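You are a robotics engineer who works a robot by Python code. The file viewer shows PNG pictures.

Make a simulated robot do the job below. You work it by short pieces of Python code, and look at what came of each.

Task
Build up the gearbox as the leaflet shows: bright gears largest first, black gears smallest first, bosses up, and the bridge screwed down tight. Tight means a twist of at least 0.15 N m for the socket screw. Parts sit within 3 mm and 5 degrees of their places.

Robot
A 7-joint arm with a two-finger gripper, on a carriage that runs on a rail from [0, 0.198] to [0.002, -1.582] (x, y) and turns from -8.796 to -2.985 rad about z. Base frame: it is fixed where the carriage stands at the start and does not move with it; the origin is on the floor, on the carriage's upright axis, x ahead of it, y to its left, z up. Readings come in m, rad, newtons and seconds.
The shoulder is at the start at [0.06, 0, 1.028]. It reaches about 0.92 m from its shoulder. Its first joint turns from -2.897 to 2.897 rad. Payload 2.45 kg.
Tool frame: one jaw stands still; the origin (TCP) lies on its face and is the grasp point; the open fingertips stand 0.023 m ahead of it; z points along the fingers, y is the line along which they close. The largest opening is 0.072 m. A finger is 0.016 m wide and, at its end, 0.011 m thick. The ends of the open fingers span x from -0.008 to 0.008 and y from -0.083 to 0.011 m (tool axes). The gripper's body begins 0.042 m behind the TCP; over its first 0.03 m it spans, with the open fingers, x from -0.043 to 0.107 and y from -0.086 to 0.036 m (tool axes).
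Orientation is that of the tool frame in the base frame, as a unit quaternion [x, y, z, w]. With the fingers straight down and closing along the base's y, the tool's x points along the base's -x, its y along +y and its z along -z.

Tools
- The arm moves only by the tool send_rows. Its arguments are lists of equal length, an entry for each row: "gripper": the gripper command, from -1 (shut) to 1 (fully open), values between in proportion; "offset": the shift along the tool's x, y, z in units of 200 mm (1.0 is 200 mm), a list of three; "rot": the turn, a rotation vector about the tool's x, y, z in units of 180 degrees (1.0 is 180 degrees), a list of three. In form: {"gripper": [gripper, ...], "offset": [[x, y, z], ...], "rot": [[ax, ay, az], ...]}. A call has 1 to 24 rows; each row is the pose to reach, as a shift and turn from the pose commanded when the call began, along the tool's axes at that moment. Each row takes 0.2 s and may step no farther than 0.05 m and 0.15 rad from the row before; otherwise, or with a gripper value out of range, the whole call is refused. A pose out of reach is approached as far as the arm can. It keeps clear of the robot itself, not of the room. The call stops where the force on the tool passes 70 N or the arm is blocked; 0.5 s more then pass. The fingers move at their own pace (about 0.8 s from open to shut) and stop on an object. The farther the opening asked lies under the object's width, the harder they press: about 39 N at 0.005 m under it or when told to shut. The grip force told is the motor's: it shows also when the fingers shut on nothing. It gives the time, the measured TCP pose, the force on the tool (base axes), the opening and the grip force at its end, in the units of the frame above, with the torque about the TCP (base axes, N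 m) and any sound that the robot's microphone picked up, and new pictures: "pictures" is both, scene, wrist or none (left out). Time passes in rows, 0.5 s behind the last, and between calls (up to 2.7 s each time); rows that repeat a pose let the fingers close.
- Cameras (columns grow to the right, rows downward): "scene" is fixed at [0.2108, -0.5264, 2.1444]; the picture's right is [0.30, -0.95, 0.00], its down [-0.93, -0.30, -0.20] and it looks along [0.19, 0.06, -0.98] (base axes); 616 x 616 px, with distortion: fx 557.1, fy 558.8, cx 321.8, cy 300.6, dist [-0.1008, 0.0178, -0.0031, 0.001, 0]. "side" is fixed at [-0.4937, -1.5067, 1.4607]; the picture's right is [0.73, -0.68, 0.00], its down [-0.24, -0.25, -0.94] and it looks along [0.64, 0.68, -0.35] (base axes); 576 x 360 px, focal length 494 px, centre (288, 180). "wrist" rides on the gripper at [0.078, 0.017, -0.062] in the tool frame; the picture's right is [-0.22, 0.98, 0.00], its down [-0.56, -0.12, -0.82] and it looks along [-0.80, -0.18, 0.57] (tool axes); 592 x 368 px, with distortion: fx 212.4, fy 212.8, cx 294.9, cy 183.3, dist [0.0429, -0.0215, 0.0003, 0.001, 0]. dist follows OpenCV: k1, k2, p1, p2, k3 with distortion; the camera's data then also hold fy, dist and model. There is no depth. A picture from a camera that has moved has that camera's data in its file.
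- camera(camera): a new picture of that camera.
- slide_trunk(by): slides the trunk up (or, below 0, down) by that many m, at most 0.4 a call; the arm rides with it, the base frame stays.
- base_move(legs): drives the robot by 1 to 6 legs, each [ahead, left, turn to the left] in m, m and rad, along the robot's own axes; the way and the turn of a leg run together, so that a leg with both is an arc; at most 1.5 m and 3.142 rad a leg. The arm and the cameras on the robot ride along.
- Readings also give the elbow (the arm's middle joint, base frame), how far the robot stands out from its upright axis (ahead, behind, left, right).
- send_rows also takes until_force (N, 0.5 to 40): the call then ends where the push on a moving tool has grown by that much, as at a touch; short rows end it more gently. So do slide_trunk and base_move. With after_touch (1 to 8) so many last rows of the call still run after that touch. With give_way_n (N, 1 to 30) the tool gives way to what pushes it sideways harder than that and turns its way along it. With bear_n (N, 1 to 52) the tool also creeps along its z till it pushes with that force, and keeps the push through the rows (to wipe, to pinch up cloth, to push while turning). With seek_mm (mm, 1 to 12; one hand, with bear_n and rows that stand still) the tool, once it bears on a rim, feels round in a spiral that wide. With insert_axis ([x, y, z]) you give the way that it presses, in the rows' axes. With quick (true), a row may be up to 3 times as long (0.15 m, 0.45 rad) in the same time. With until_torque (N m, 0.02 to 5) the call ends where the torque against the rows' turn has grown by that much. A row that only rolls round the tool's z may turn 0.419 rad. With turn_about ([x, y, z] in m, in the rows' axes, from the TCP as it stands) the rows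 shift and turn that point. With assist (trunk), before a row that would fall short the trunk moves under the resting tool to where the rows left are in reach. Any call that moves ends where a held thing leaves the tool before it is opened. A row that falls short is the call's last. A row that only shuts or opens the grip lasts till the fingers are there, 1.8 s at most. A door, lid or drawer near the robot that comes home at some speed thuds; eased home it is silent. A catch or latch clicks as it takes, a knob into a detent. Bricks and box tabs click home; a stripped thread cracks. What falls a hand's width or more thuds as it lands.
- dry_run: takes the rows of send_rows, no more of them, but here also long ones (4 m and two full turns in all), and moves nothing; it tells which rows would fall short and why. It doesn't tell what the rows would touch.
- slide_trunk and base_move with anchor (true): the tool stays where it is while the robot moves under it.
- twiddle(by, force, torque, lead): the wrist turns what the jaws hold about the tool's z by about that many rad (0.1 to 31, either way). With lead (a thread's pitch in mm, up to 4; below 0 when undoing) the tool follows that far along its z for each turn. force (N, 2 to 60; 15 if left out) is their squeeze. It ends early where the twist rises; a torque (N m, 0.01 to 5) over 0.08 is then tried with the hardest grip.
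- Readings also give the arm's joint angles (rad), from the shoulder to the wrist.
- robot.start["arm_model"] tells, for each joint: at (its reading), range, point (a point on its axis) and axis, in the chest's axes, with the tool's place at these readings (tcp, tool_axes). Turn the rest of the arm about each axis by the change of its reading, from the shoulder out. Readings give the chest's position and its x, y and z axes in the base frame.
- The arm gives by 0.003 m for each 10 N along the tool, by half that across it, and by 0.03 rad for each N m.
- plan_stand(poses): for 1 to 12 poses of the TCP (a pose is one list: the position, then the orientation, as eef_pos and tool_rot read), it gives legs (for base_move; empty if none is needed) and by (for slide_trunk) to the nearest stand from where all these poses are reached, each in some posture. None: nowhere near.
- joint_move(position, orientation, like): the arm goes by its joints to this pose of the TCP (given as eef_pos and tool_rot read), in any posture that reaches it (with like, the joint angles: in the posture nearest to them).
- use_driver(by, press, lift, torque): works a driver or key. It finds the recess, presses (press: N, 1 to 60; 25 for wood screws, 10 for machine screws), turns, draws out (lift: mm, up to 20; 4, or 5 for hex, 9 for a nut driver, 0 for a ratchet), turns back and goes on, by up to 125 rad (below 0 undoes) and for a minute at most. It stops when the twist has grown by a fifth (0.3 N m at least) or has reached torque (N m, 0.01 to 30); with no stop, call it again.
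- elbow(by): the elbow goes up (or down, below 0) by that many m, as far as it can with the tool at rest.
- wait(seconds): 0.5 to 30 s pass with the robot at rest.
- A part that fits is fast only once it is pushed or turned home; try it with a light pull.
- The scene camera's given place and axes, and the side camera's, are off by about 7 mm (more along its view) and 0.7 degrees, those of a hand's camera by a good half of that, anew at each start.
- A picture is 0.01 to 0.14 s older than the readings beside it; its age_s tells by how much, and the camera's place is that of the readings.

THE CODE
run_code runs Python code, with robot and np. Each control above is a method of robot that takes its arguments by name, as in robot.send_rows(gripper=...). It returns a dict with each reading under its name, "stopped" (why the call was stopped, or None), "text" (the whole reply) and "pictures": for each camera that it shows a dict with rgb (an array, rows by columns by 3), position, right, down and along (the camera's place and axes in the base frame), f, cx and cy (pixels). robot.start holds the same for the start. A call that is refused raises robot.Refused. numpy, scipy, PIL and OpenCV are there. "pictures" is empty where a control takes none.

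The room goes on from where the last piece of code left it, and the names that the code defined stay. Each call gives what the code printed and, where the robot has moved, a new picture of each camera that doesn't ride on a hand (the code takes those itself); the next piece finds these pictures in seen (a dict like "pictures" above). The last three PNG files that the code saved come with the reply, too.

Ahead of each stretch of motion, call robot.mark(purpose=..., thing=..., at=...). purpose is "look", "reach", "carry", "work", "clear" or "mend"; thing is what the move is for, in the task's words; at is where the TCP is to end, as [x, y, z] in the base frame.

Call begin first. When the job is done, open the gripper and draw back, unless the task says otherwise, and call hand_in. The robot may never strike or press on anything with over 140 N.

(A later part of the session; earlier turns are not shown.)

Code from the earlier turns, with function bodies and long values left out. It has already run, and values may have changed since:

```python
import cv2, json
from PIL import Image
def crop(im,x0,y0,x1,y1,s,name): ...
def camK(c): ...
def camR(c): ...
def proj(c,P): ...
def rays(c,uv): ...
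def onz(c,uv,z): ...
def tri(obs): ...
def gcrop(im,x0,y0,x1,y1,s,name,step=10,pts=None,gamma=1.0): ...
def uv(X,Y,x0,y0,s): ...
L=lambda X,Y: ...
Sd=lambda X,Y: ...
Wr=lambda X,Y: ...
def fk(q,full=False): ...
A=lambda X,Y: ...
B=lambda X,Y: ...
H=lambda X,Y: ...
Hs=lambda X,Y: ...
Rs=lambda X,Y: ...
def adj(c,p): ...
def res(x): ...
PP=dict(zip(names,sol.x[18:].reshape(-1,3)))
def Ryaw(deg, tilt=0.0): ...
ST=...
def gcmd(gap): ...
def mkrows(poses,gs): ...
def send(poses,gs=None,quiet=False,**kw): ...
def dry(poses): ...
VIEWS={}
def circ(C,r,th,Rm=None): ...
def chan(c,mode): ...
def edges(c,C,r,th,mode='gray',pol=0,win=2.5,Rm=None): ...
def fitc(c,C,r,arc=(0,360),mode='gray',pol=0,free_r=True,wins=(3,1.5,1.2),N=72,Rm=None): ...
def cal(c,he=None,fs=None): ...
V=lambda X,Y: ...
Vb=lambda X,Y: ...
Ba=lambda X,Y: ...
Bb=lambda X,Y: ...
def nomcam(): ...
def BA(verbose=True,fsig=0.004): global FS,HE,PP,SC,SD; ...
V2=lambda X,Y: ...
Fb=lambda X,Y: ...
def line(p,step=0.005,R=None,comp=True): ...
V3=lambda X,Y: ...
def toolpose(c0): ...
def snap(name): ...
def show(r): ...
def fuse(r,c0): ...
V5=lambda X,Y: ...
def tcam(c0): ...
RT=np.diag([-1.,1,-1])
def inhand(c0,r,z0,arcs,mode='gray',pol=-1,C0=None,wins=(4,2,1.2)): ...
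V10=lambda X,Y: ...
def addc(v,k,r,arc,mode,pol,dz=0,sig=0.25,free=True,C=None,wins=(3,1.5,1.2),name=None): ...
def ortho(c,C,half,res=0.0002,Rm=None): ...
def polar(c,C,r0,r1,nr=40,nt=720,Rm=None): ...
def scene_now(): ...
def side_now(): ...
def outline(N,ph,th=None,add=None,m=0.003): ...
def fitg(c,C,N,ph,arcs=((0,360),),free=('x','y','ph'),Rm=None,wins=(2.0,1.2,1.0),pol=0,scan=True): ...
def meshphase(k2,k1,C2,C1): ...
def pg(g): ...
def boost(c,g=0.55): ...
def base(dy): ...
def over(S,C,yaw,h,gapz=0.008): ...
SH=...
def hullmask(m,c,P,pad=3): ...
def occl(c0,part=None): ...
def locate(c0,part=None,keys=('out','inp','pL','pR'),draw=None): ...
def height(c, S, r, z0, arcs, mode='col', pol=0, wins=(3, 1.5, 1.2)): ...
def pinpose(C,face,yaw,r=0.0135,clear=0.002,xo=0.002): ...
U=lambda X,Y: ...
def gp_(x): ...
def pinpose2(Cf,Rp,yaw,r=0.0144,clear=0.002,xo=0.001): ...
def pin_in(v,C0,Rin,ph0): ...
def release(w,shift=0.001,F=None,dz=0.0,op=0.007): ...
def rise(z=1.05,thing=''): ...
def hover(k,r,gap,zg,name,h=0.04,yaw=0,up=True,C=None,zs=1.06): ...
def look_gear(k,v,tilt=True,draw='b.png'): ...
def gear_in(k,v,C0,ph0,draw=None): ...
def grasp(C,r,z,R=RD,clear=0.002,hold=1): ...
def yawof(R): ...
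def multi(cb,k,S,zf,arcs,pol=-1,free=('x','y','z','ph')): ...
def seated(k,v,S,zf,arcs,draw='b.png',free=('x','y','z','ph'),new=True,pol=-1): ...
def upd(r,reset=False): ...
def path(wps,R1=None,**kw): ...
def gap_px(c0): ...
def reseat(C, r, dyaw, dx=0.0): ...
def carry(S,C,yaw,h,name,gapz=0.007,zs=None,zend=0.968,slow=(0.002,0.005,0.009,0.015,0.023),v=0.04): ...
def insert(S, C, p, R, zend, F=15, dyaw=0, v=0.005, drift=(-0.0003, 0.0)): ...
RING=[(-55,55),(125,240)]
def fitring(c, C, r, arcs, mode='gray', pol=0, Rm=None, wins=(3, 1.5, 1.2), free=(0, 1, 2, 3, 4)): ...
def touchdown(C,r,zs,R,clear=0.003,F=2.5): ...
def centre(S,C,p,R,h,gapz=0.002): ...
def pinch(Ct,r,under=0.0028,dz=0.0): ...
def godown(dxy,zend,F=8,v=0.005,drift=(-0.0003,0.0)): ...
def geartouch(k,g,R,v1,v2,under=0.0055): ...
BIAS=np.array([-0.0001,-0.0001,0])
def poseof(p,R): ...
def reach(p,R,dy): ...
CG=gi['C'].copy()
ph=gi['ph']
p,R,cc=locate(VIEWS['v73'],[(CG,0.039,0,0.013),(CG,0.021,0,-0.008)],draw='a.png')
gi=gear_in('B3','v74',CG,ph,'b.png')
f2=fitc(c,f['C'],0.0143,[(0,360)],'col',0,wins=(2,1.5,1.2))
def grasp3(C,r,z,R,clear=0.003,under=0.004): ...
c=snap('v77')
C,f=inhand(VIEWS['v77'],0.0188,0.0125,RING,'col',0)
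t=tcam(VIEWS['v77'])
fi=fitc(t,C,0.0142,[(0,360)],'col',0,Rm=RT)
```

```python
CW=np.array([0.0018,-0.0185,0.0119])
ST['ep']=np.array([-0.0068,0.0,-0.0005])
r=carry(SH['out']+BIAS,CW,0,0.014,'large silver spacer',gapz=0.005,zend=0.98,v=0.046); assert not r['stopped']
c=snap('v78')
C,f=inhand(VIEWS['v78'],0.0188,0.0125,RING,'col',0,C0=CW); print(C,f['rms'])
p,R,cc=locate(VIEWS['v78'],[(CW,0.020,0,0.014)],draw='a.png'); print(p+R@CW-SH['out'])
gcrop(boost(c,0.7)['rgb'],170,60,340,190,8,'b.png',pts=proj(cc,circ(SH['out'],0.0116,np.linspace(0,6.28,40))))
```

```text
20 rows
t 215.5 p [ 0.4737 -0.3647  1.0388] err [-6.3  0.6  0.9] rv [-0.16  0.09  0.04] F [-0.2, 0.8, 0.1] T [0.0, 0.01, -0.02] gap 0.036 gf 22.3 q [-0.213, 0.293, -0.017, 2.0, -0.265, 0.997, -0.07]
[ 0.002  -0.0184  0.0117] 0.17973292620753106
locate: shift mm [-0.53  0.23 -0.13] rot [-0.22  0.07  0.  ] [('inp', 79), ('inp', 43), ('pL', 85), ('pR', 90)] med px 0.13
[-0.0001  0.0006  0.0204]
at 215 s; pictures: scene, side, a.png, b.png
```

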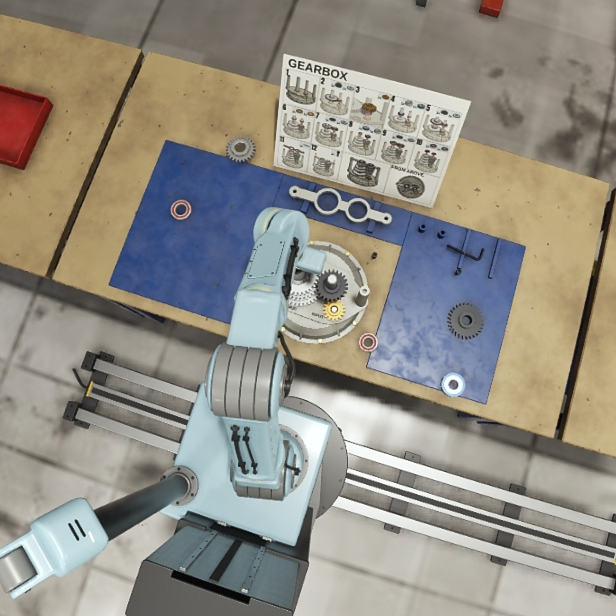

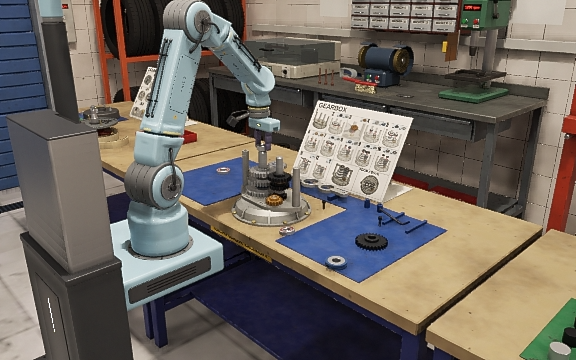

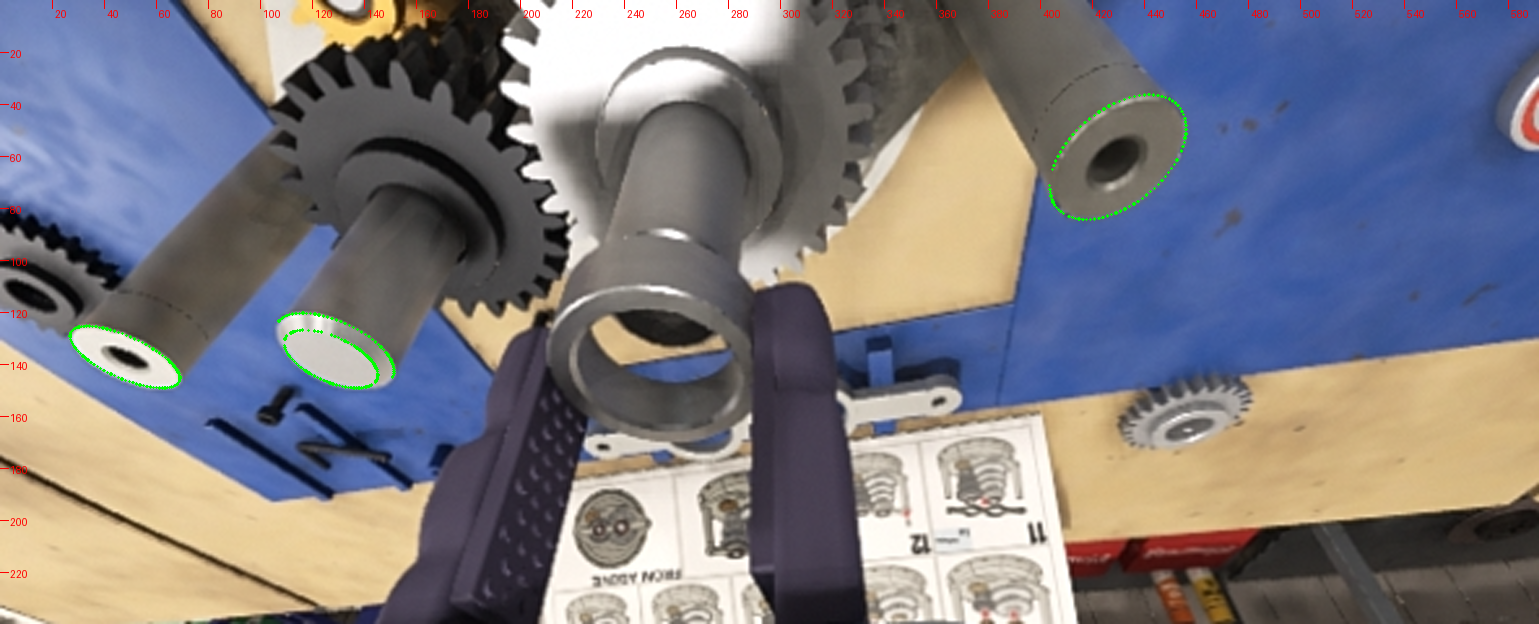

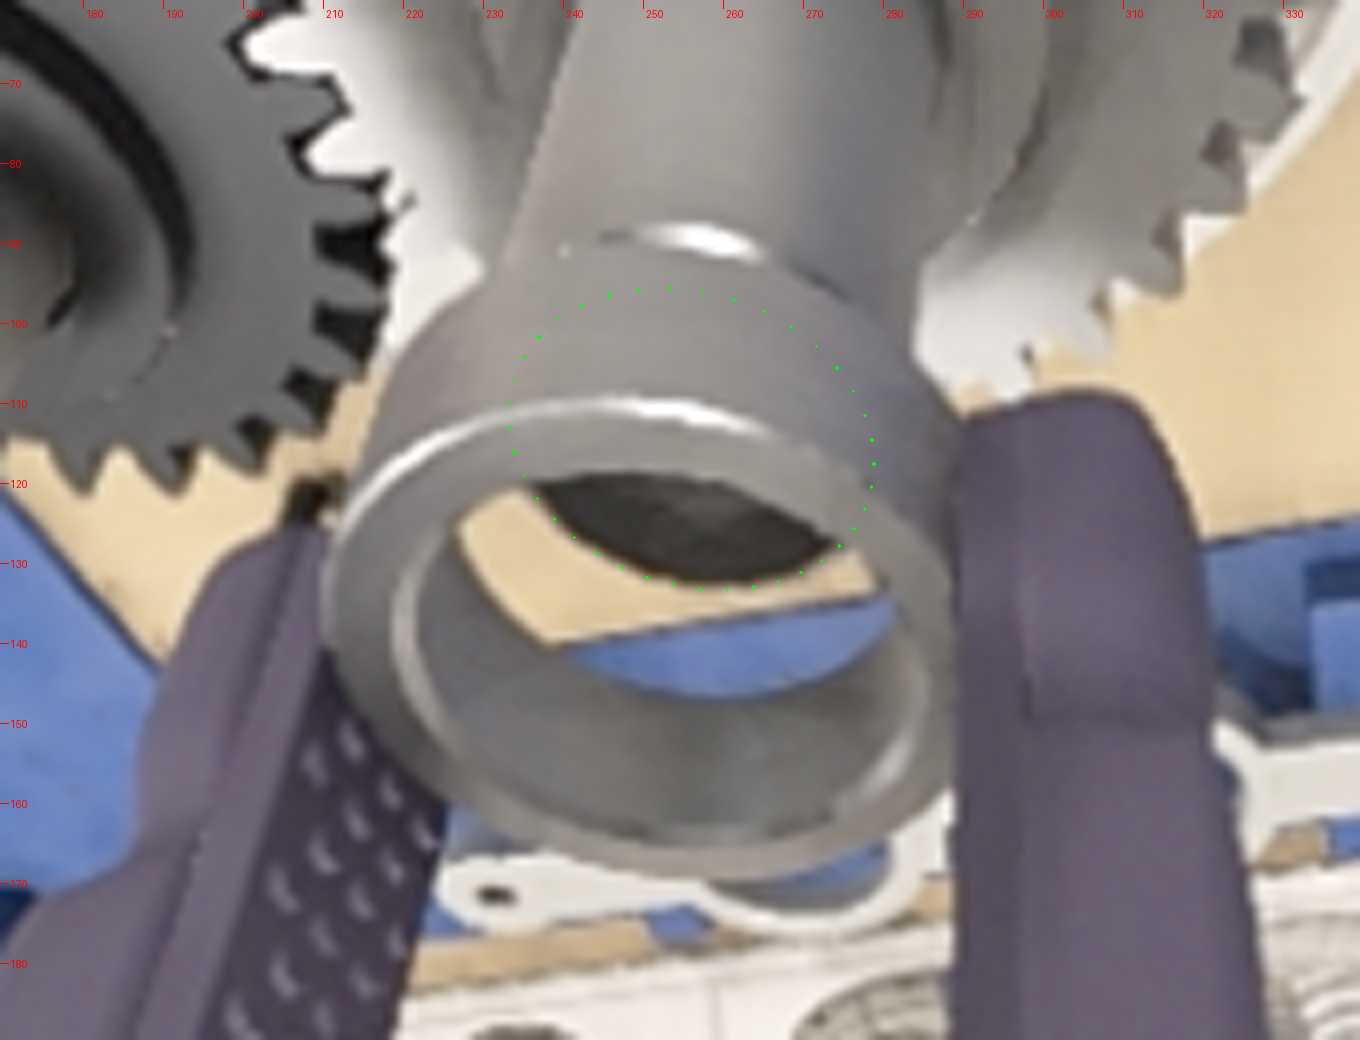

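```python
ST['ep']=p-ST['cp']
r=insert(SH['out'],CW,p,R,0.9795,F=10,drift=(-0.0005,0))
c=snap('v79'); C,f=inhand(VIEWS['v79'],0.0188,0.0125,[(125,240)],'col',0,C0=CW); print(C,f['rms'],ST['p']+ST['R']@CW)
gcrop(boost(c,0.7)['rgb'],120,0,400,200,5,'a.png')
```

```text
correction [ 0.0228 -0.7434]
t 218.9 p [ 0.4726 -0.3654  0.981 ] err [-6.8  0.8  0.8] rv [-0.25  0.21  0.  ] F [-3.7, 0.2, 1.1] T [-0.01, 0.02, -0.04] gap 0.036 gf 21.9 q [-0.213, 0.386, -0.016, 2.073, -0.208, 0.803, -0.012]
   > stopped in row 14: the force on the tool changed by as much as was asked; the commanded pose now lies on the row's line, as far along as the tool got
[ 0.0023 -0.018   0.01  ] 0.28990399860451266 [ 0.4707 -0.3839  0.9691]
at 219 s; pictures: scene, side, a.png
```

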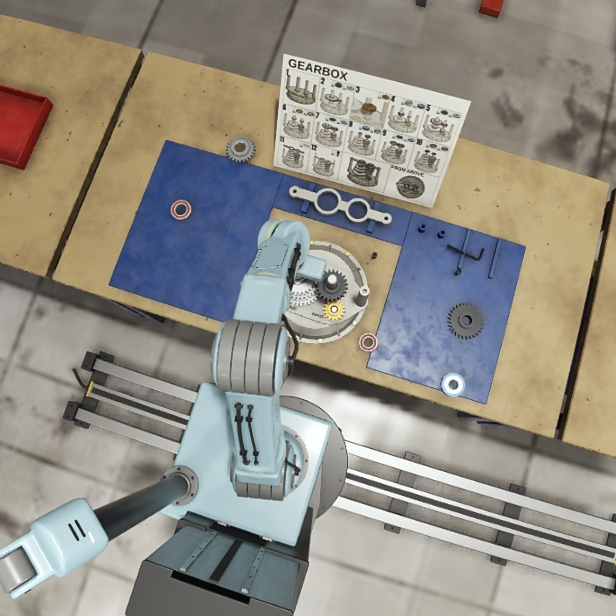

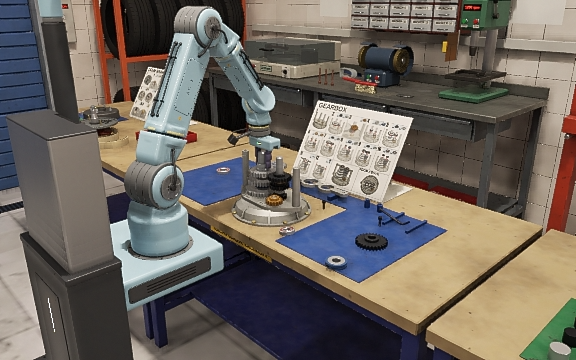

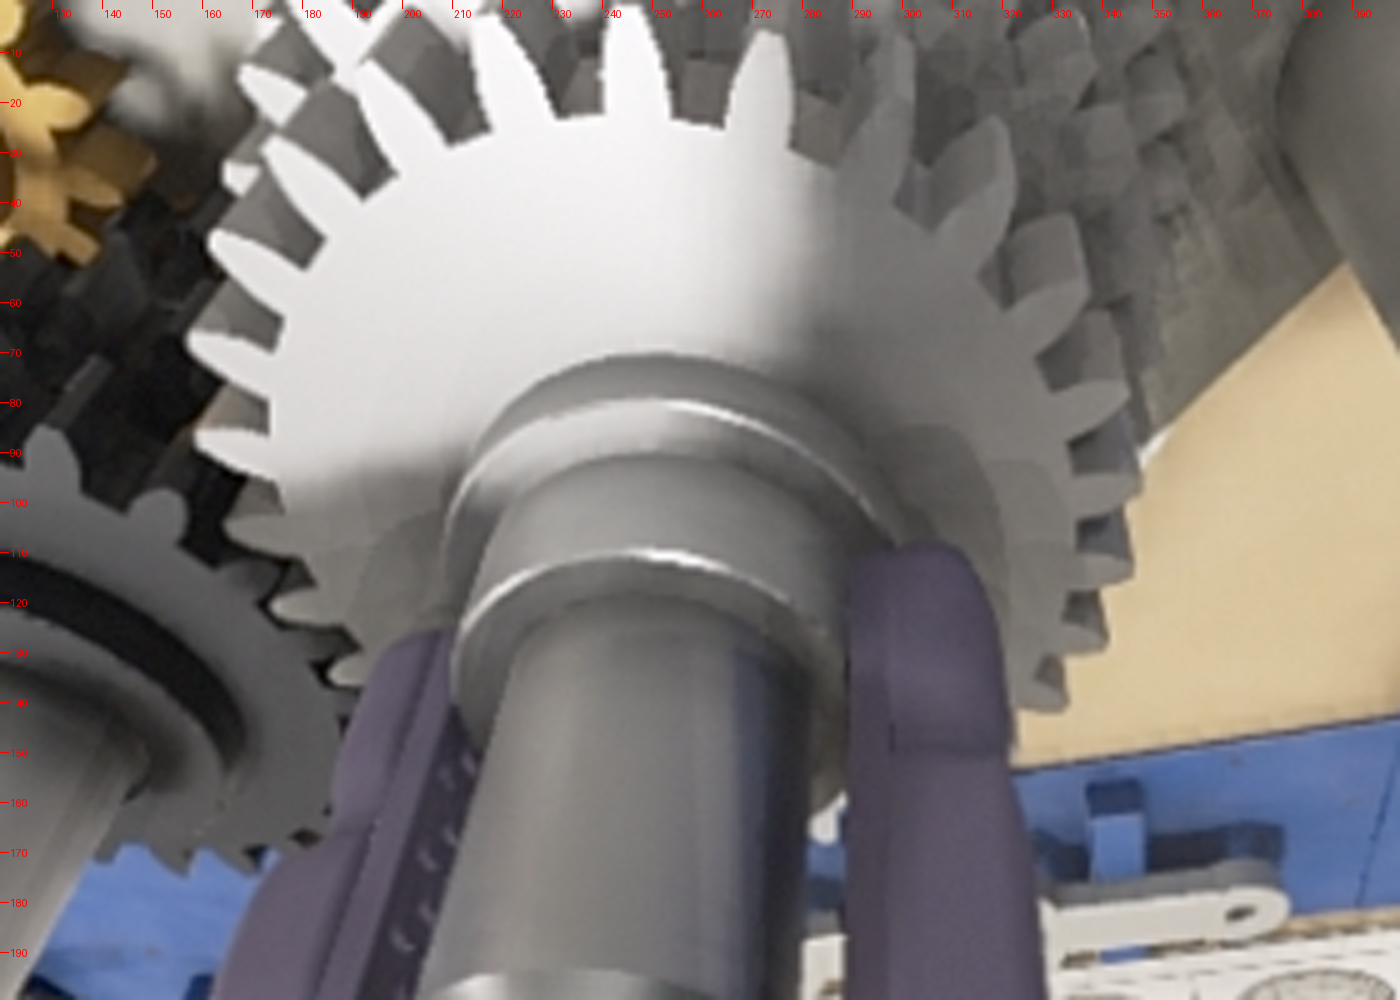

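```python
robot.mark(purpose='clear',thing='large silver spacer',at=[float(x) for x in ST['p']])
r=release(0.037,shift=0.0012)
c=snap('v80'); print(height(c,SH['out'],0.0186,0.968,[(120,250)]))
ims=[np.array(gcrop(boost(VIEWS[v],0.7)['rgb'],140,30,340,200,3.5,None)) for v in ('v22','v23','v24','v26')]
Image.fromarray(np.vstack([np.hstack(ims[:2]),np.hstack(ims[2:])])).save('a.png')
for v in ('v22','v23','v24','v25','v26','v27','v28','v29'): print(v,VIEWS[v]['tp'],VIEWS[v]['gap'])
sc=scene_now(); sd=side_now()
u=proj(sd,PP['blueS'])[0]
Image.fromarray(np.hstack([ortho(sc,PP['blueS'],0.06,0.0002),np.array(gcrop(sd['rgb'],u[0]-20,u[1]-18,u[0]+20,u[1]+22,15,None))])).save('b.png')
```

```text
t 220.0 p [ 0.473  -0.3637  0.9807] err [-5.7  1.3  0.5] rv [-0.22  0.05  0.01] F [0.1, -0.5, -1.1] T [0.0, 0.02, 0.02] gap 0.044 gf 0.7 q [-0.213, 0.384, -0.014, 2.08, -0.201, 0.785, -0.007]
(np.float64(0.9696), 0.19)
v22 [0.4278 0.1576 0.8922] 0.0715
v23 [0.4276 0.1546 0.8456] 0.0553
v24 [0.4262 0.1414 0.9518] 0.0475
v25 [0.427  0.1429 0.95  ] 0.0475
v26 [0.4278 0.153  0.8463] 0.0511
v27 [0.4279 0.1541 0.8502] 0.0511
v28 [ 0.4723 -0.3593  1.0403] 0.0511
v29 [ 0.4697 -0.3568  1.0318] 0.0511
at 220 s; pictures: scene, side, a.png, b.png
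```

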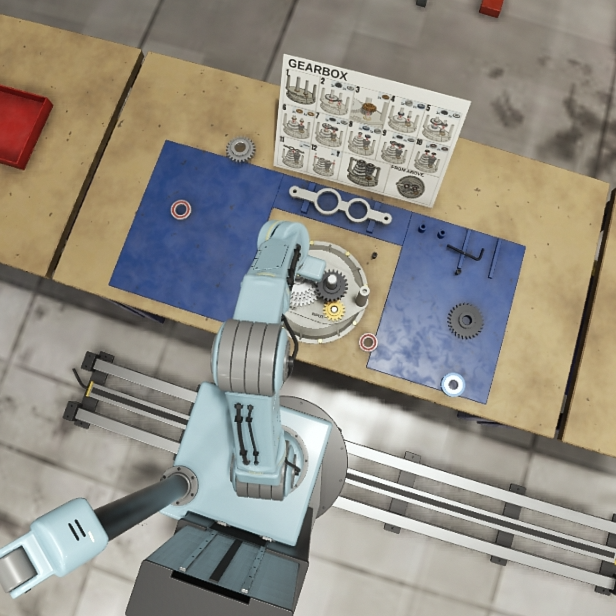

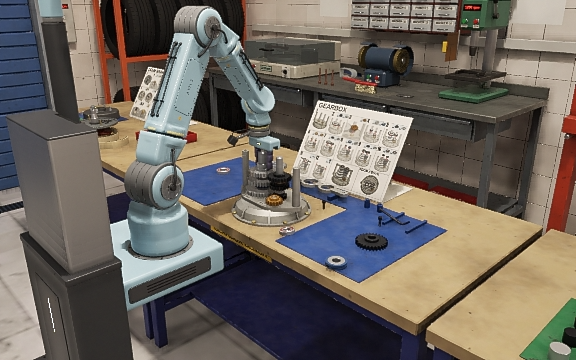

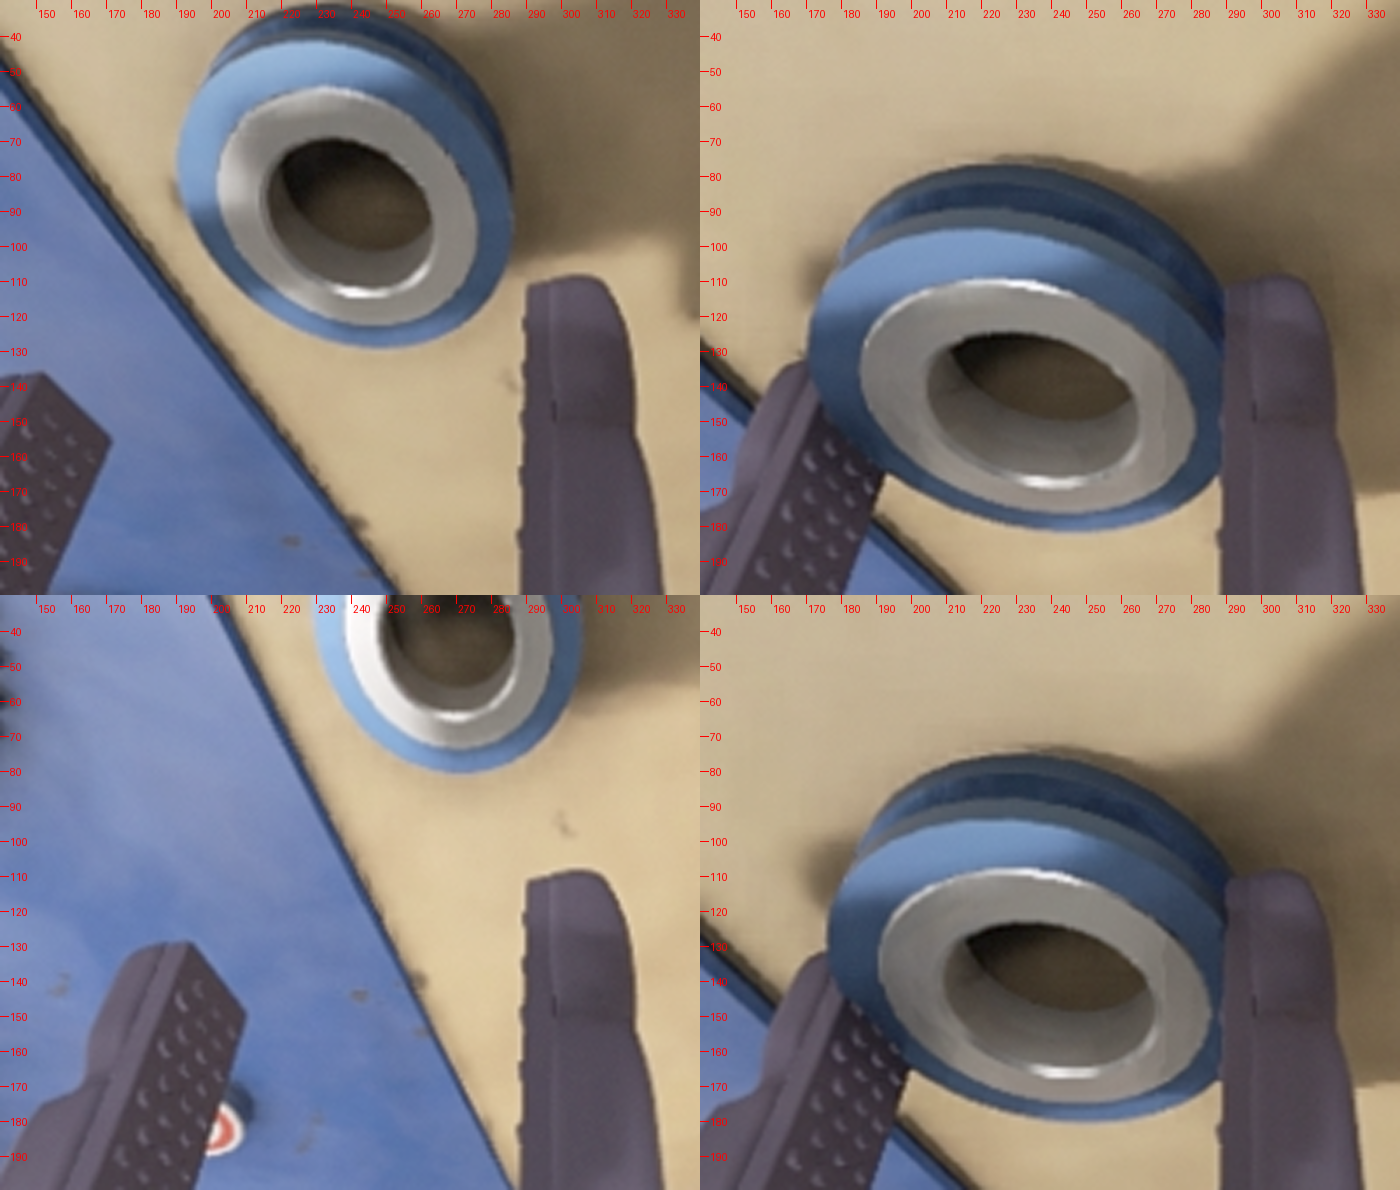

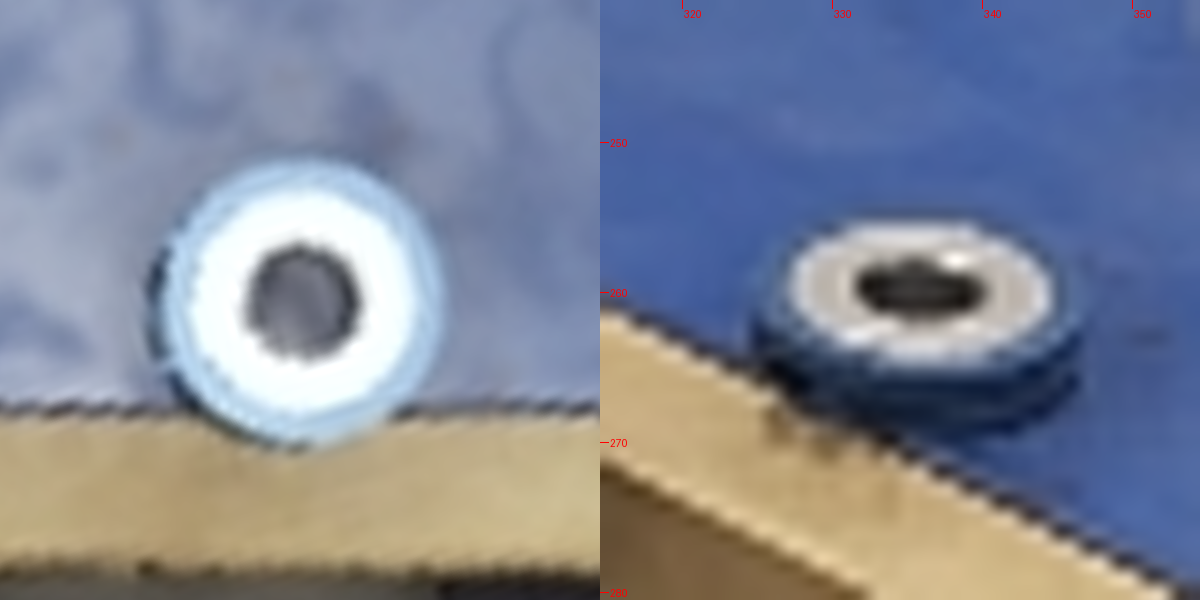

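```python
r=hover('blueS',0.0285,0.0715,0.849,'small-bore blue pulley',yaw=0,h=0.035)
c=snap('v81')
f=fitc(c,PP['blueS'],0.0215,[(0,360)],'col',0,wins=(4,2,1.2)); f2=fitc(c,f['C'],0.0113,[(0,360)],'col',0,wins=(3,1.5,1.2)); f3=fitc(c,f['C']-[0,0,0.0008],0.0283,[(0,360)],'col',0,wins=(3,1.5,1.2))
print(f['C'],f['r'],f['rms'],f2['C'],f2['r'],f3['C'],f3['r'])
fr=fitring(c,f['C'],f['r'],[(0,360)],'col'); print(fr['C'],fr['tilt'])
gcrop(c['rgb'],150,10,340,170,7,'b.png',pts=list(f['fit'])+list(f2['fit'])+list(f3['fit']))
```

```text
t 223.7 p [ 0.3516 -0.7663  0.8826] err [-7.4  3.1 -0.7] rv [-0.07  0.07  0.02] F [-0.2, -0.1, 0.0] T [-0.03, 0.0, 0.0] gap 0.0713 gf 0.0 q [0.696, 0.604, -0.171, 2.107, 0.086, 0.518, -1.166]
[ 0.3525 -0.8009  0.8382] 0.02170504131690507 0.16425858938547389 [ 0.3522 -0.8005  0.8382] 0.011001896019096466 [ 0.353  -0.8011  0.8374] 0.027906997784358647
[ 0.3526 -0.801   0.8381] [ 0.0547 -0.3518]
at 224 s; pictures: scene, side, b.png
```

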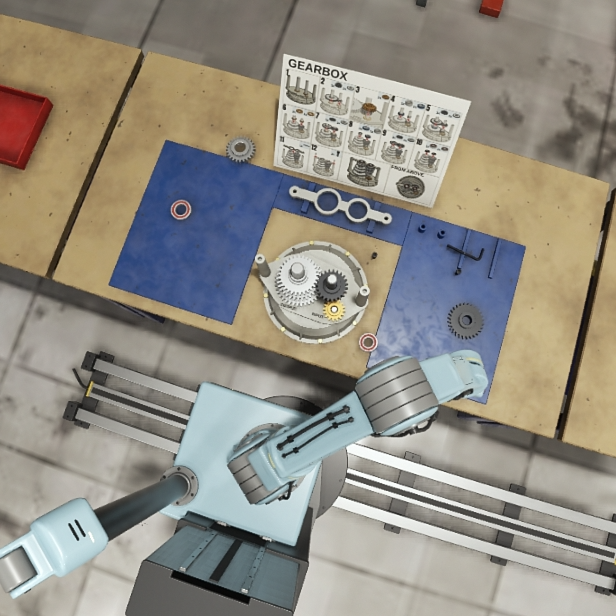

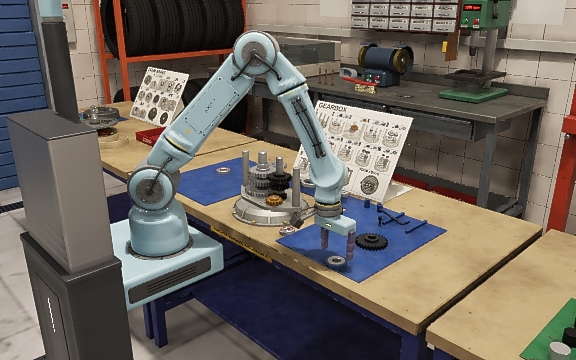

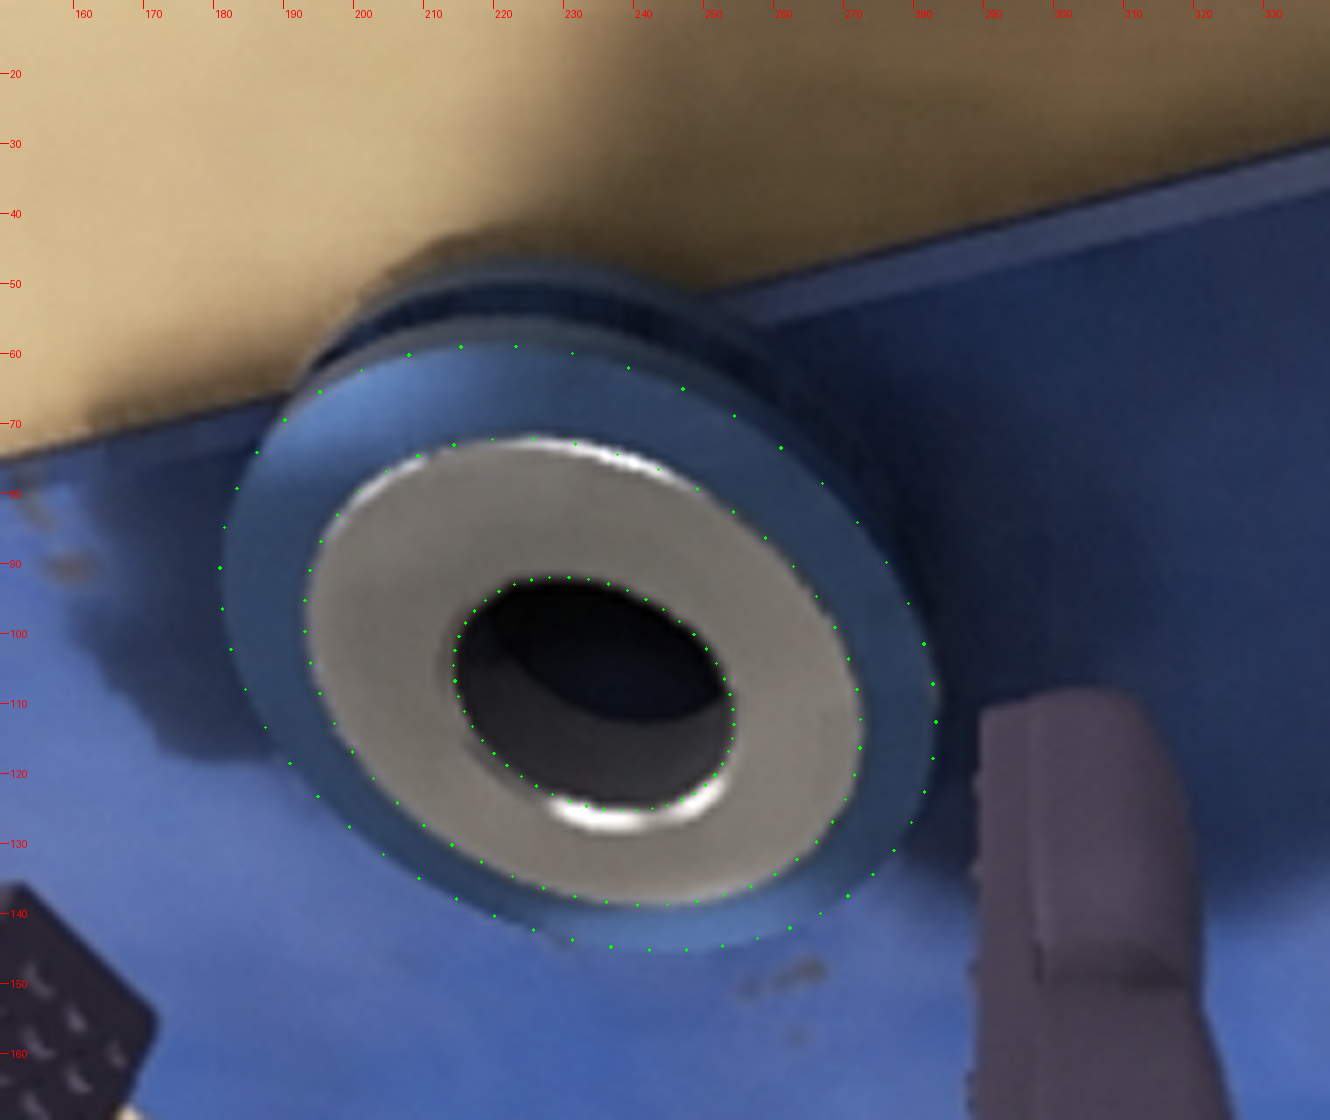

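```python
ST['ep']=ST['p']-ST['cp']
r=grasp(f['C'],0.028,0.8485,Ryaw(0),clear=0.003,hold=2)
c=snap('v82'); C,f=inhand(VIEWS['v82'],0.0217,0.0105,[(0,360)],'col',0,C0=[0,-0.027,0.0105]); print(C,f['rms'])
t=tcam(VIEWS['v82']); fi=fitc(t,C,0.0112,[(0,360)],'col',0,Rm=RT); print(fi['C'],fi['r'])
fr=fitring(t,C,0.0217,[(0,360)],'col',Rm=RT); print(fr['C'],fr['tilt'])
gcrop(boost(c,0.7)['rgb'],150,50,340,200,7,'b.png',pts=list(f['fit'])+list(fi['fit']))
```

```text
t 226.4 p [ 0.3524 -0.7735  0.8489] err [-7.6  2.7 -0.3] rv [-0.   -0.11  0.04] F [-0.13, -0.16, 3.9] T [0.11, 0.02, -0.04] gap 0.0544 gf 38.0 q [0.742, 0.686, -0.129, 2.094, 0.126, 0.431, -1.171]
[-0.0001 -0.0276  0.0104] 0.07641030655408868
[ 0.0006 -0.0271  0.0104] 0.010939262543329267
[-0.0003 -0.0278  0.0106] [ 0.1304 -0.2895]
at 226 s; pictures: scene, side, b.png
```

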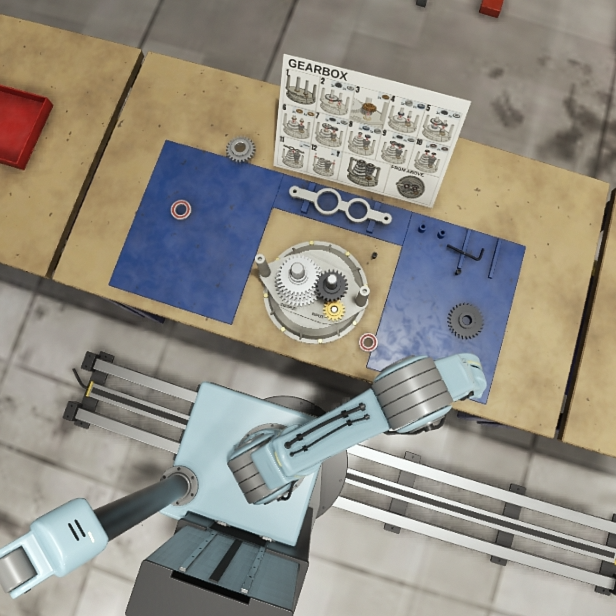

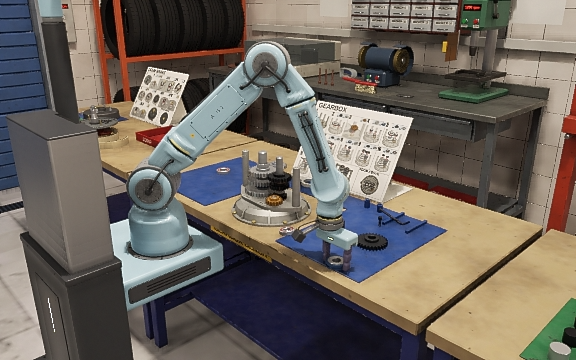

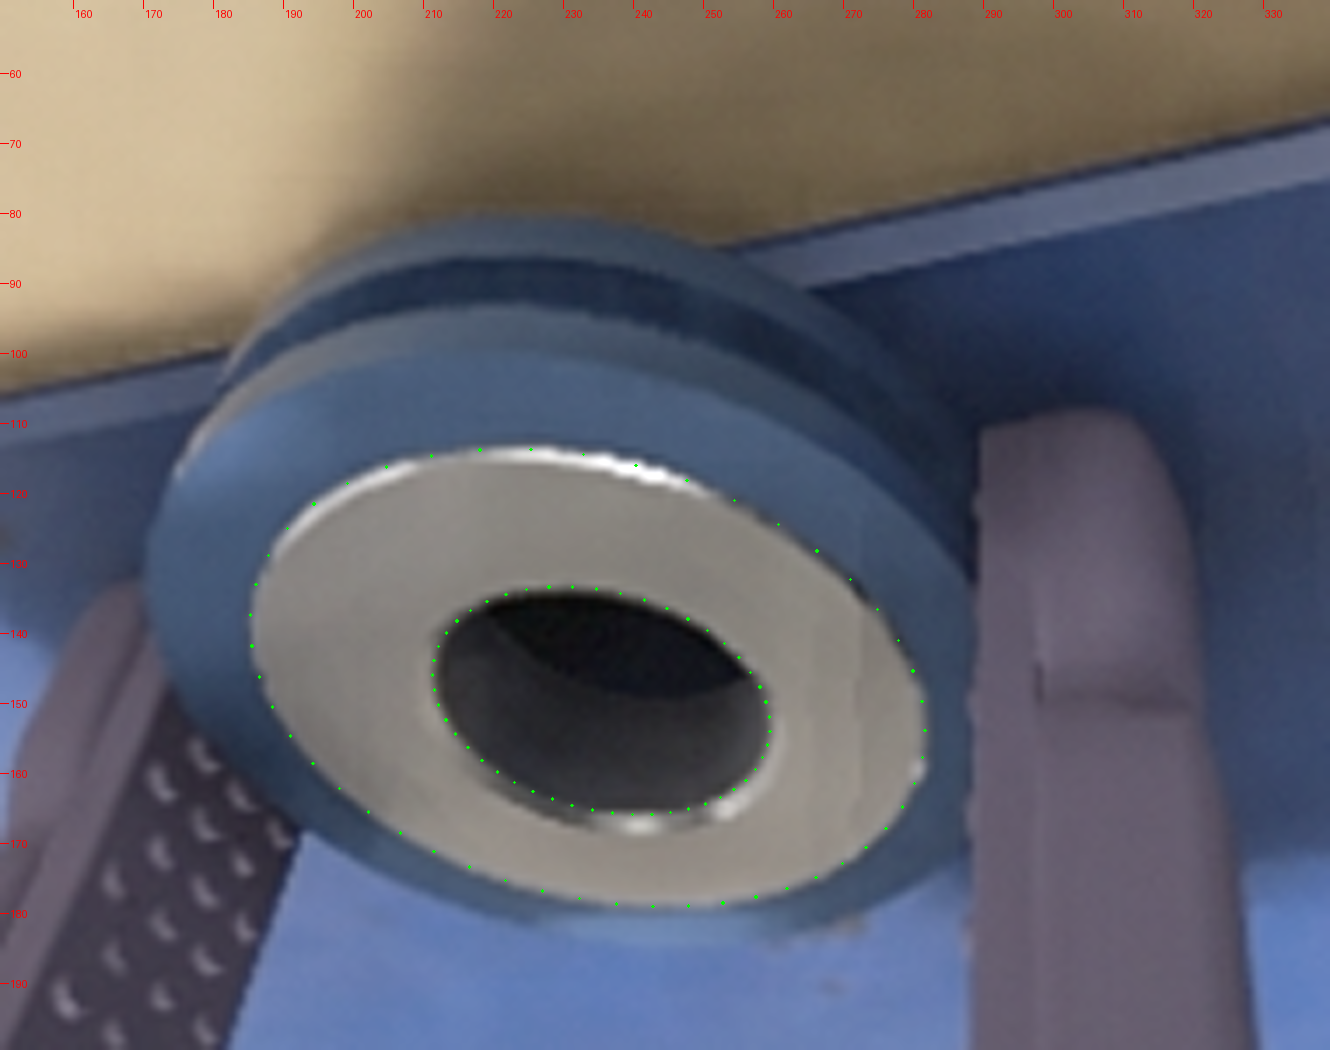

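```python
CW=np.array([0.0,-0.0275,0.0104])
t_,R_=over(SH['inp']+BIAS,CW,0,0.014)
robot.mark(purpose='carry',thing='small-bore blue pulley',at=[float(t_[0]),float(t_[1]),0.979])
r=send([(ST['cp']+[0,0,s],ST['cR']) for s in (0.0015,0.0035,0.006,0.010)])
c=snap('v83'); C,f=inhand(VIEWS['v83'],0.0217,0.0105,[(0,360)],'col',0,C0=CW); print(C,f['rms'])
t=tcam(VIEWS['v83']); fr=fitring(t,C,0.0217,[(0,360)],'col',Rm=RT); print(fr['C'],fr['tilt'])
gcrop(boost(c,0.7)['rgb'],150,50,340,200,7,'b.png',pts=list(f['fit']))
```

```text
t 227.7 p [ 0.3533 -0.7742  0.8568] err [-6.6  2.  -2.4] rv [ 0.   -0.18  0.09] F [-0.5, -0.4, -2.6] T [0.05, 0.03, 0.02] gap 0.0544 gf 37.9 q [0.738, 0.668, -0.136, 2.089, 0.113, 0.457, -1.173]
[-0.0002 -0.0277  0.0104] 0.08379337116967198
[-0.0003 -0.0278  0.0106] [ 0.1513 -0.4213]
at 228 s; pictures: scene, side, b.png
```

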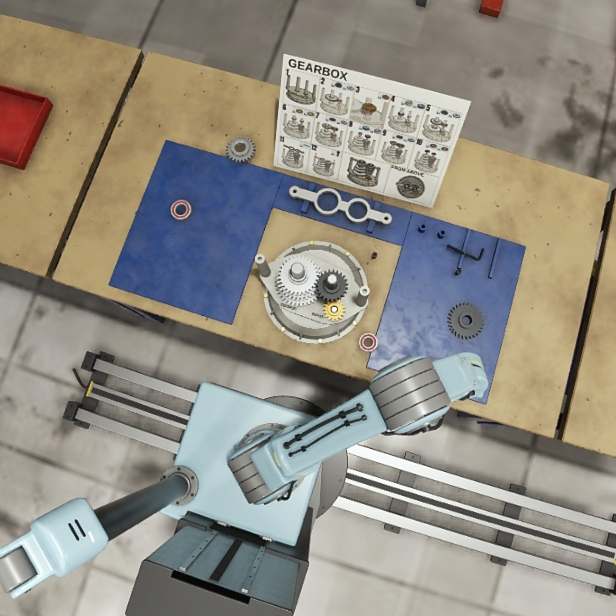

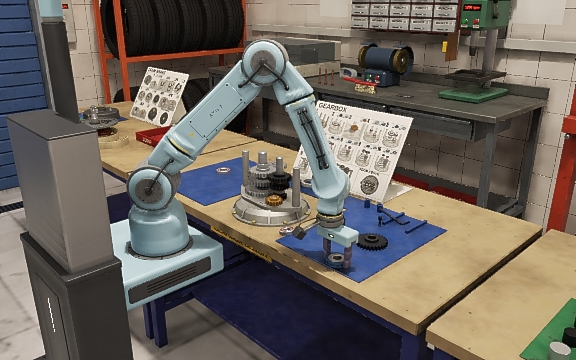

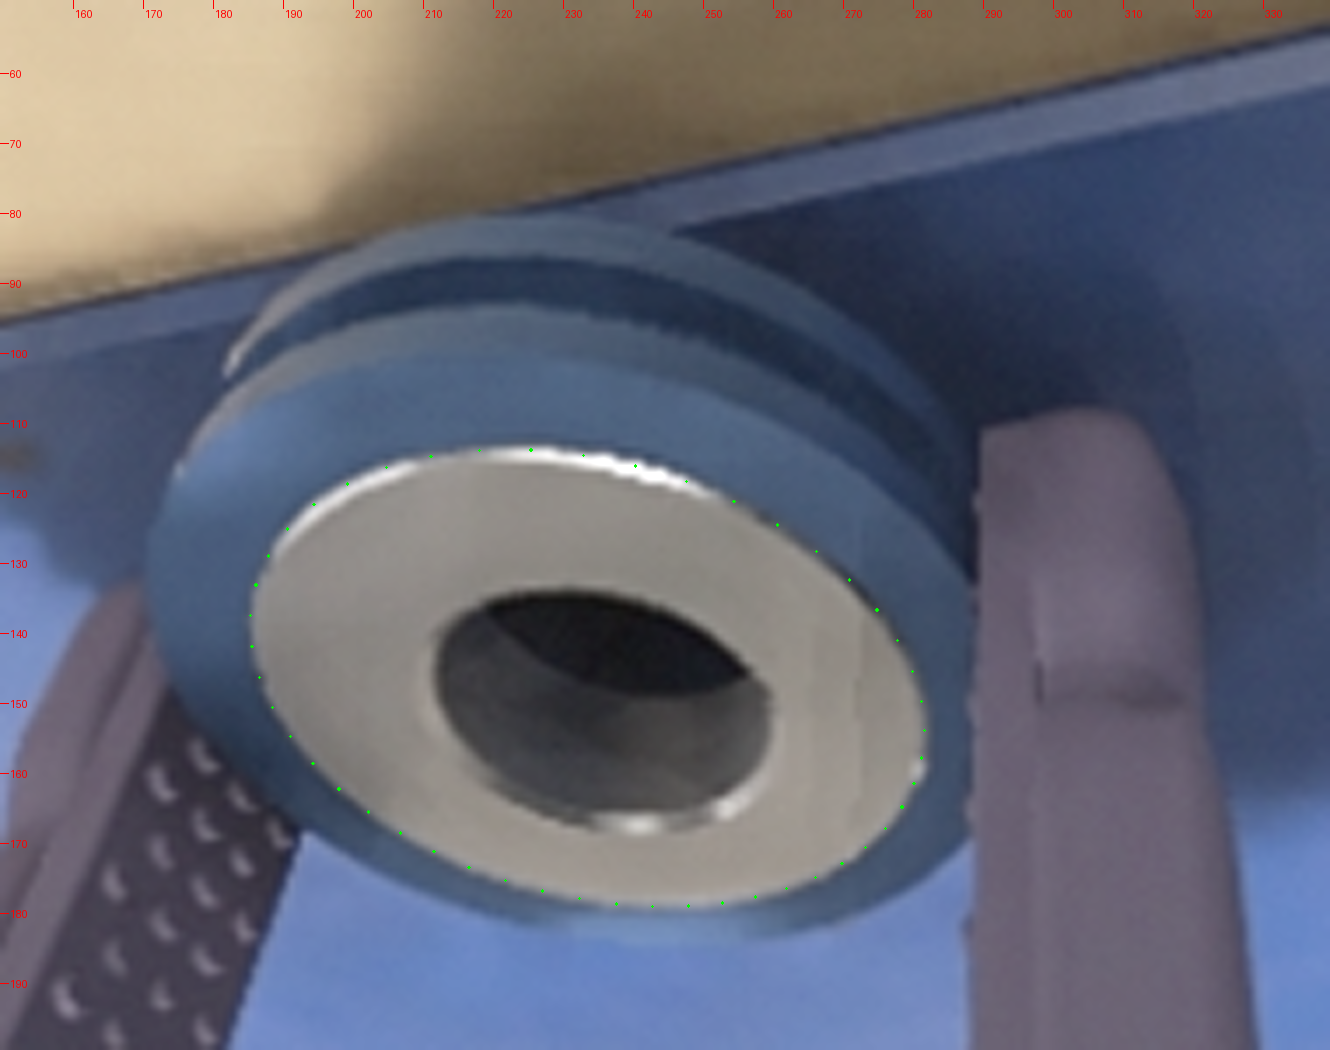

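```python
ST['ep']=np.array([-0.0062,0.0012,-0.0005])
r=carry(SH['inp']+BIAS,CW,0,0.014,'small-bore blue pulley',gapz=0.005,zend=0.979,slow=(0.005,0.013),v=0.04); assert not r['stopped']
c=snap('v84')
C,f=inhand(VIEWS['v84'],0.0217,0.0105,[(0,360)],'col',0,C0=CW); print(C,f['rms'])
p,R,cc=locate(VIEWS['v84'],[(CW,0.029,0,0.014)],draw='a.png'); print(p+R@CW-SH['inp'])
```

```text
19 rows
t 230.2 p [ 0.3831 -0.6724  1.0443] err [-6.2  1.2 -0.5] rv [-0.15  0.03  0.01] F [0.2, 1.2, 0.0] T [-0.04, 0.01, -0.01] gap 0.0002 gf 30.2 q [0.4, 0.232, -0.244, 2.086, -0.187, 0.969, -0.942]
   > stopped in row 11: the held thing left the tool; the commanded pose is now the measured one
Traceback (most recent call last):
  File "code114", line 2, in <module>
    r=carry(SH['inp']+BIAS,CW,0,0.014,'small-bore blue pulley',gapz=0.005,zend=0.979,slow=(0.005,0.013),v=0.04); assert not r['stopped']
                                                                                                                        ^^^^^^^^^^^^^^^^
AssertionError
at 230 s; pictures: scene, side
```

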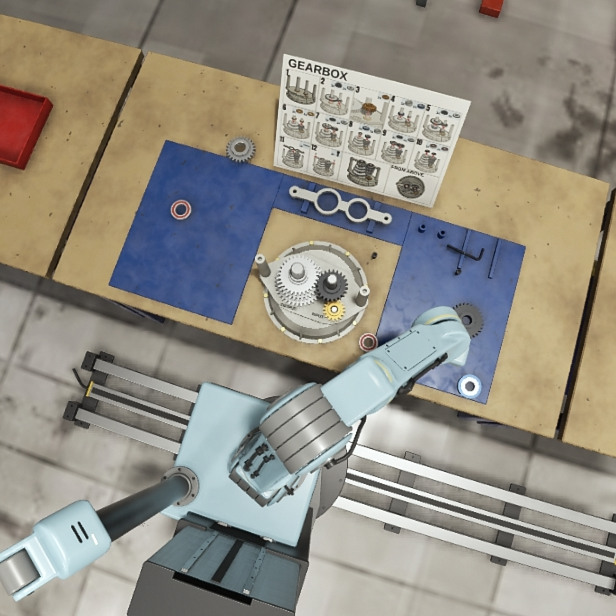

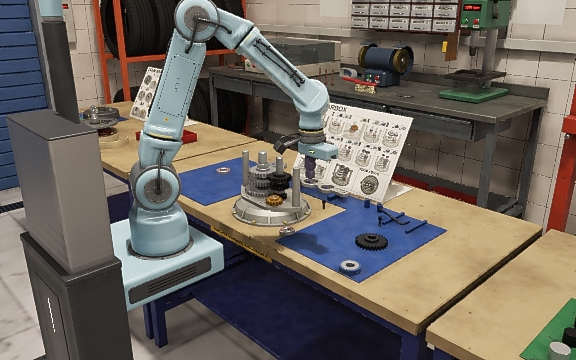

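```python
print(r['text'])
c=snap('v84'); sc=scene_now(); sd=side_now()
C0=onz(sc,[469.5,385.5],0.838).ravel()
f=fitc(sc,C0,0.0217,(0,360),'col',0); print(f['C'],f['r'],proj(c,f['C']))
fw=fitc(c,f['C'],0.0217,(0,360),'col',0); print(fw['C'],fw['r'])
PP['blueS']=f['C'].copy()
u=proj(sd,PP['blueS'])[0]
Image.fromarray(np.hstack([ortho(sc,PP['blueS'],0.06,0.0002),np.array(gcrop(sd['rgb'],u[0]-20,u[1]-18,u[0]+20,u[1]+22,15,None))])).save('b.png')
Image.fromarray(cv2.resize(c['rgb'],None,fx=2.4,fy=2.4,interpolation=cv2.INTER_CUBIC)).save('a.png')
for v in ('v4','v5','v12','v13','v14','v17','v18','v19','v20','v31','v32','v33','v36','v37','v40','v42','v43','v44'): print(v,VIEWS[v]['tp'],VIEWS[v]['gap'],round(yawof(VIEWS[v]['tR']),1))
```

```text
time_s: 230.2
eef_pos: [0.3832, -0.6729, 1.0436]
tool_rot: [0.0, 1.0, -0.004, -0.001]
contact_force: [0.2, 1.2, 0.0]
torque: [-0.04, 0.01, -0.01]
finger_gap: 0.0002
grip_force: 30.2
joint angles: [0.4, 0.232, -0.244, 2.086, -0.187, 0.969, -0.942]
elbow: [0.1765, -0.5086, 1.4166]
joints allow a turn about the tool's z of: [6.283, -2.269]
trunk travel left (down, up): [-0.512, 0.078]
robot x, y, heading: [-0.0005, -0.4494, -0.002]
stands out: [0.447, 0.228, 0.855, 1.345]
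chest position: [0.0017, -0.4467, 1.0292]
chest axes: [[1.0, 0.0004, -0.0002], [-0.0004, 1.0, -0.001], [0.0002, 0.001, 1.0]]
stopped in row 11: the held thing left the tool; the commanded pose is now the measured one
[ 0.3588 -0.8369  0.838 ] 0.024996977187420624 [[128.8527   9.5758]]
[ 0.3627 -0.8365  0.838 ] 0.021676830070194993
v4 [0.711  0.057  0.8604] 0.0458 0.0
v5 [ 0.4914 -0.2482  1.0664] 0.0451 -0.0
v12 [ 0.4482 -0.6624  0.8999] 0.0445 0.1
v13 [ 0.45   -0.6634  0.8614] 0.0324 -0.4
v14 [ 0.474  -0.4465  1.0535] 0.0324 -6.7
v17 [ 0.3304 -0.327   0.8947] 0.0393 -6.8
v18 [ 0.3214 -0.3364  0.8575] 0.0393 39.8
v19 [ 0.3254 -0.3377  0.8578] 0.029 39.7
v20 [ 0.4267 -0.4654  0.9358] 0.0282 -1.0
v31 [ 0.6636 -0.6232  0.8895] 0.0438 0.0
v32 [ 0.6621 -0.6286  0.8491] 0.0299 0.1
v33 [ 0.4702 -0.4474  1.0413] 0.0299 0.0
v36 [0.3854 0.004  0.8599] 0.0444 -0.0
v37 [ 0.4718 -0.3604  1.052 ] 0.0444 0.0
v40 [ 0.5536 -0.6686  0.8628] 0.0392 0.1
v42 [ 0.5557 -0.6678  0.9545] 0.0001 0.1
v43 [ 0.5625 -0.6665  0.861 ] 0.0395 0.0
v44 [ 0.5579 -0.6674  0.8607] 0.0395 8.0
at 230 s; pictures: b.png, a.png
```

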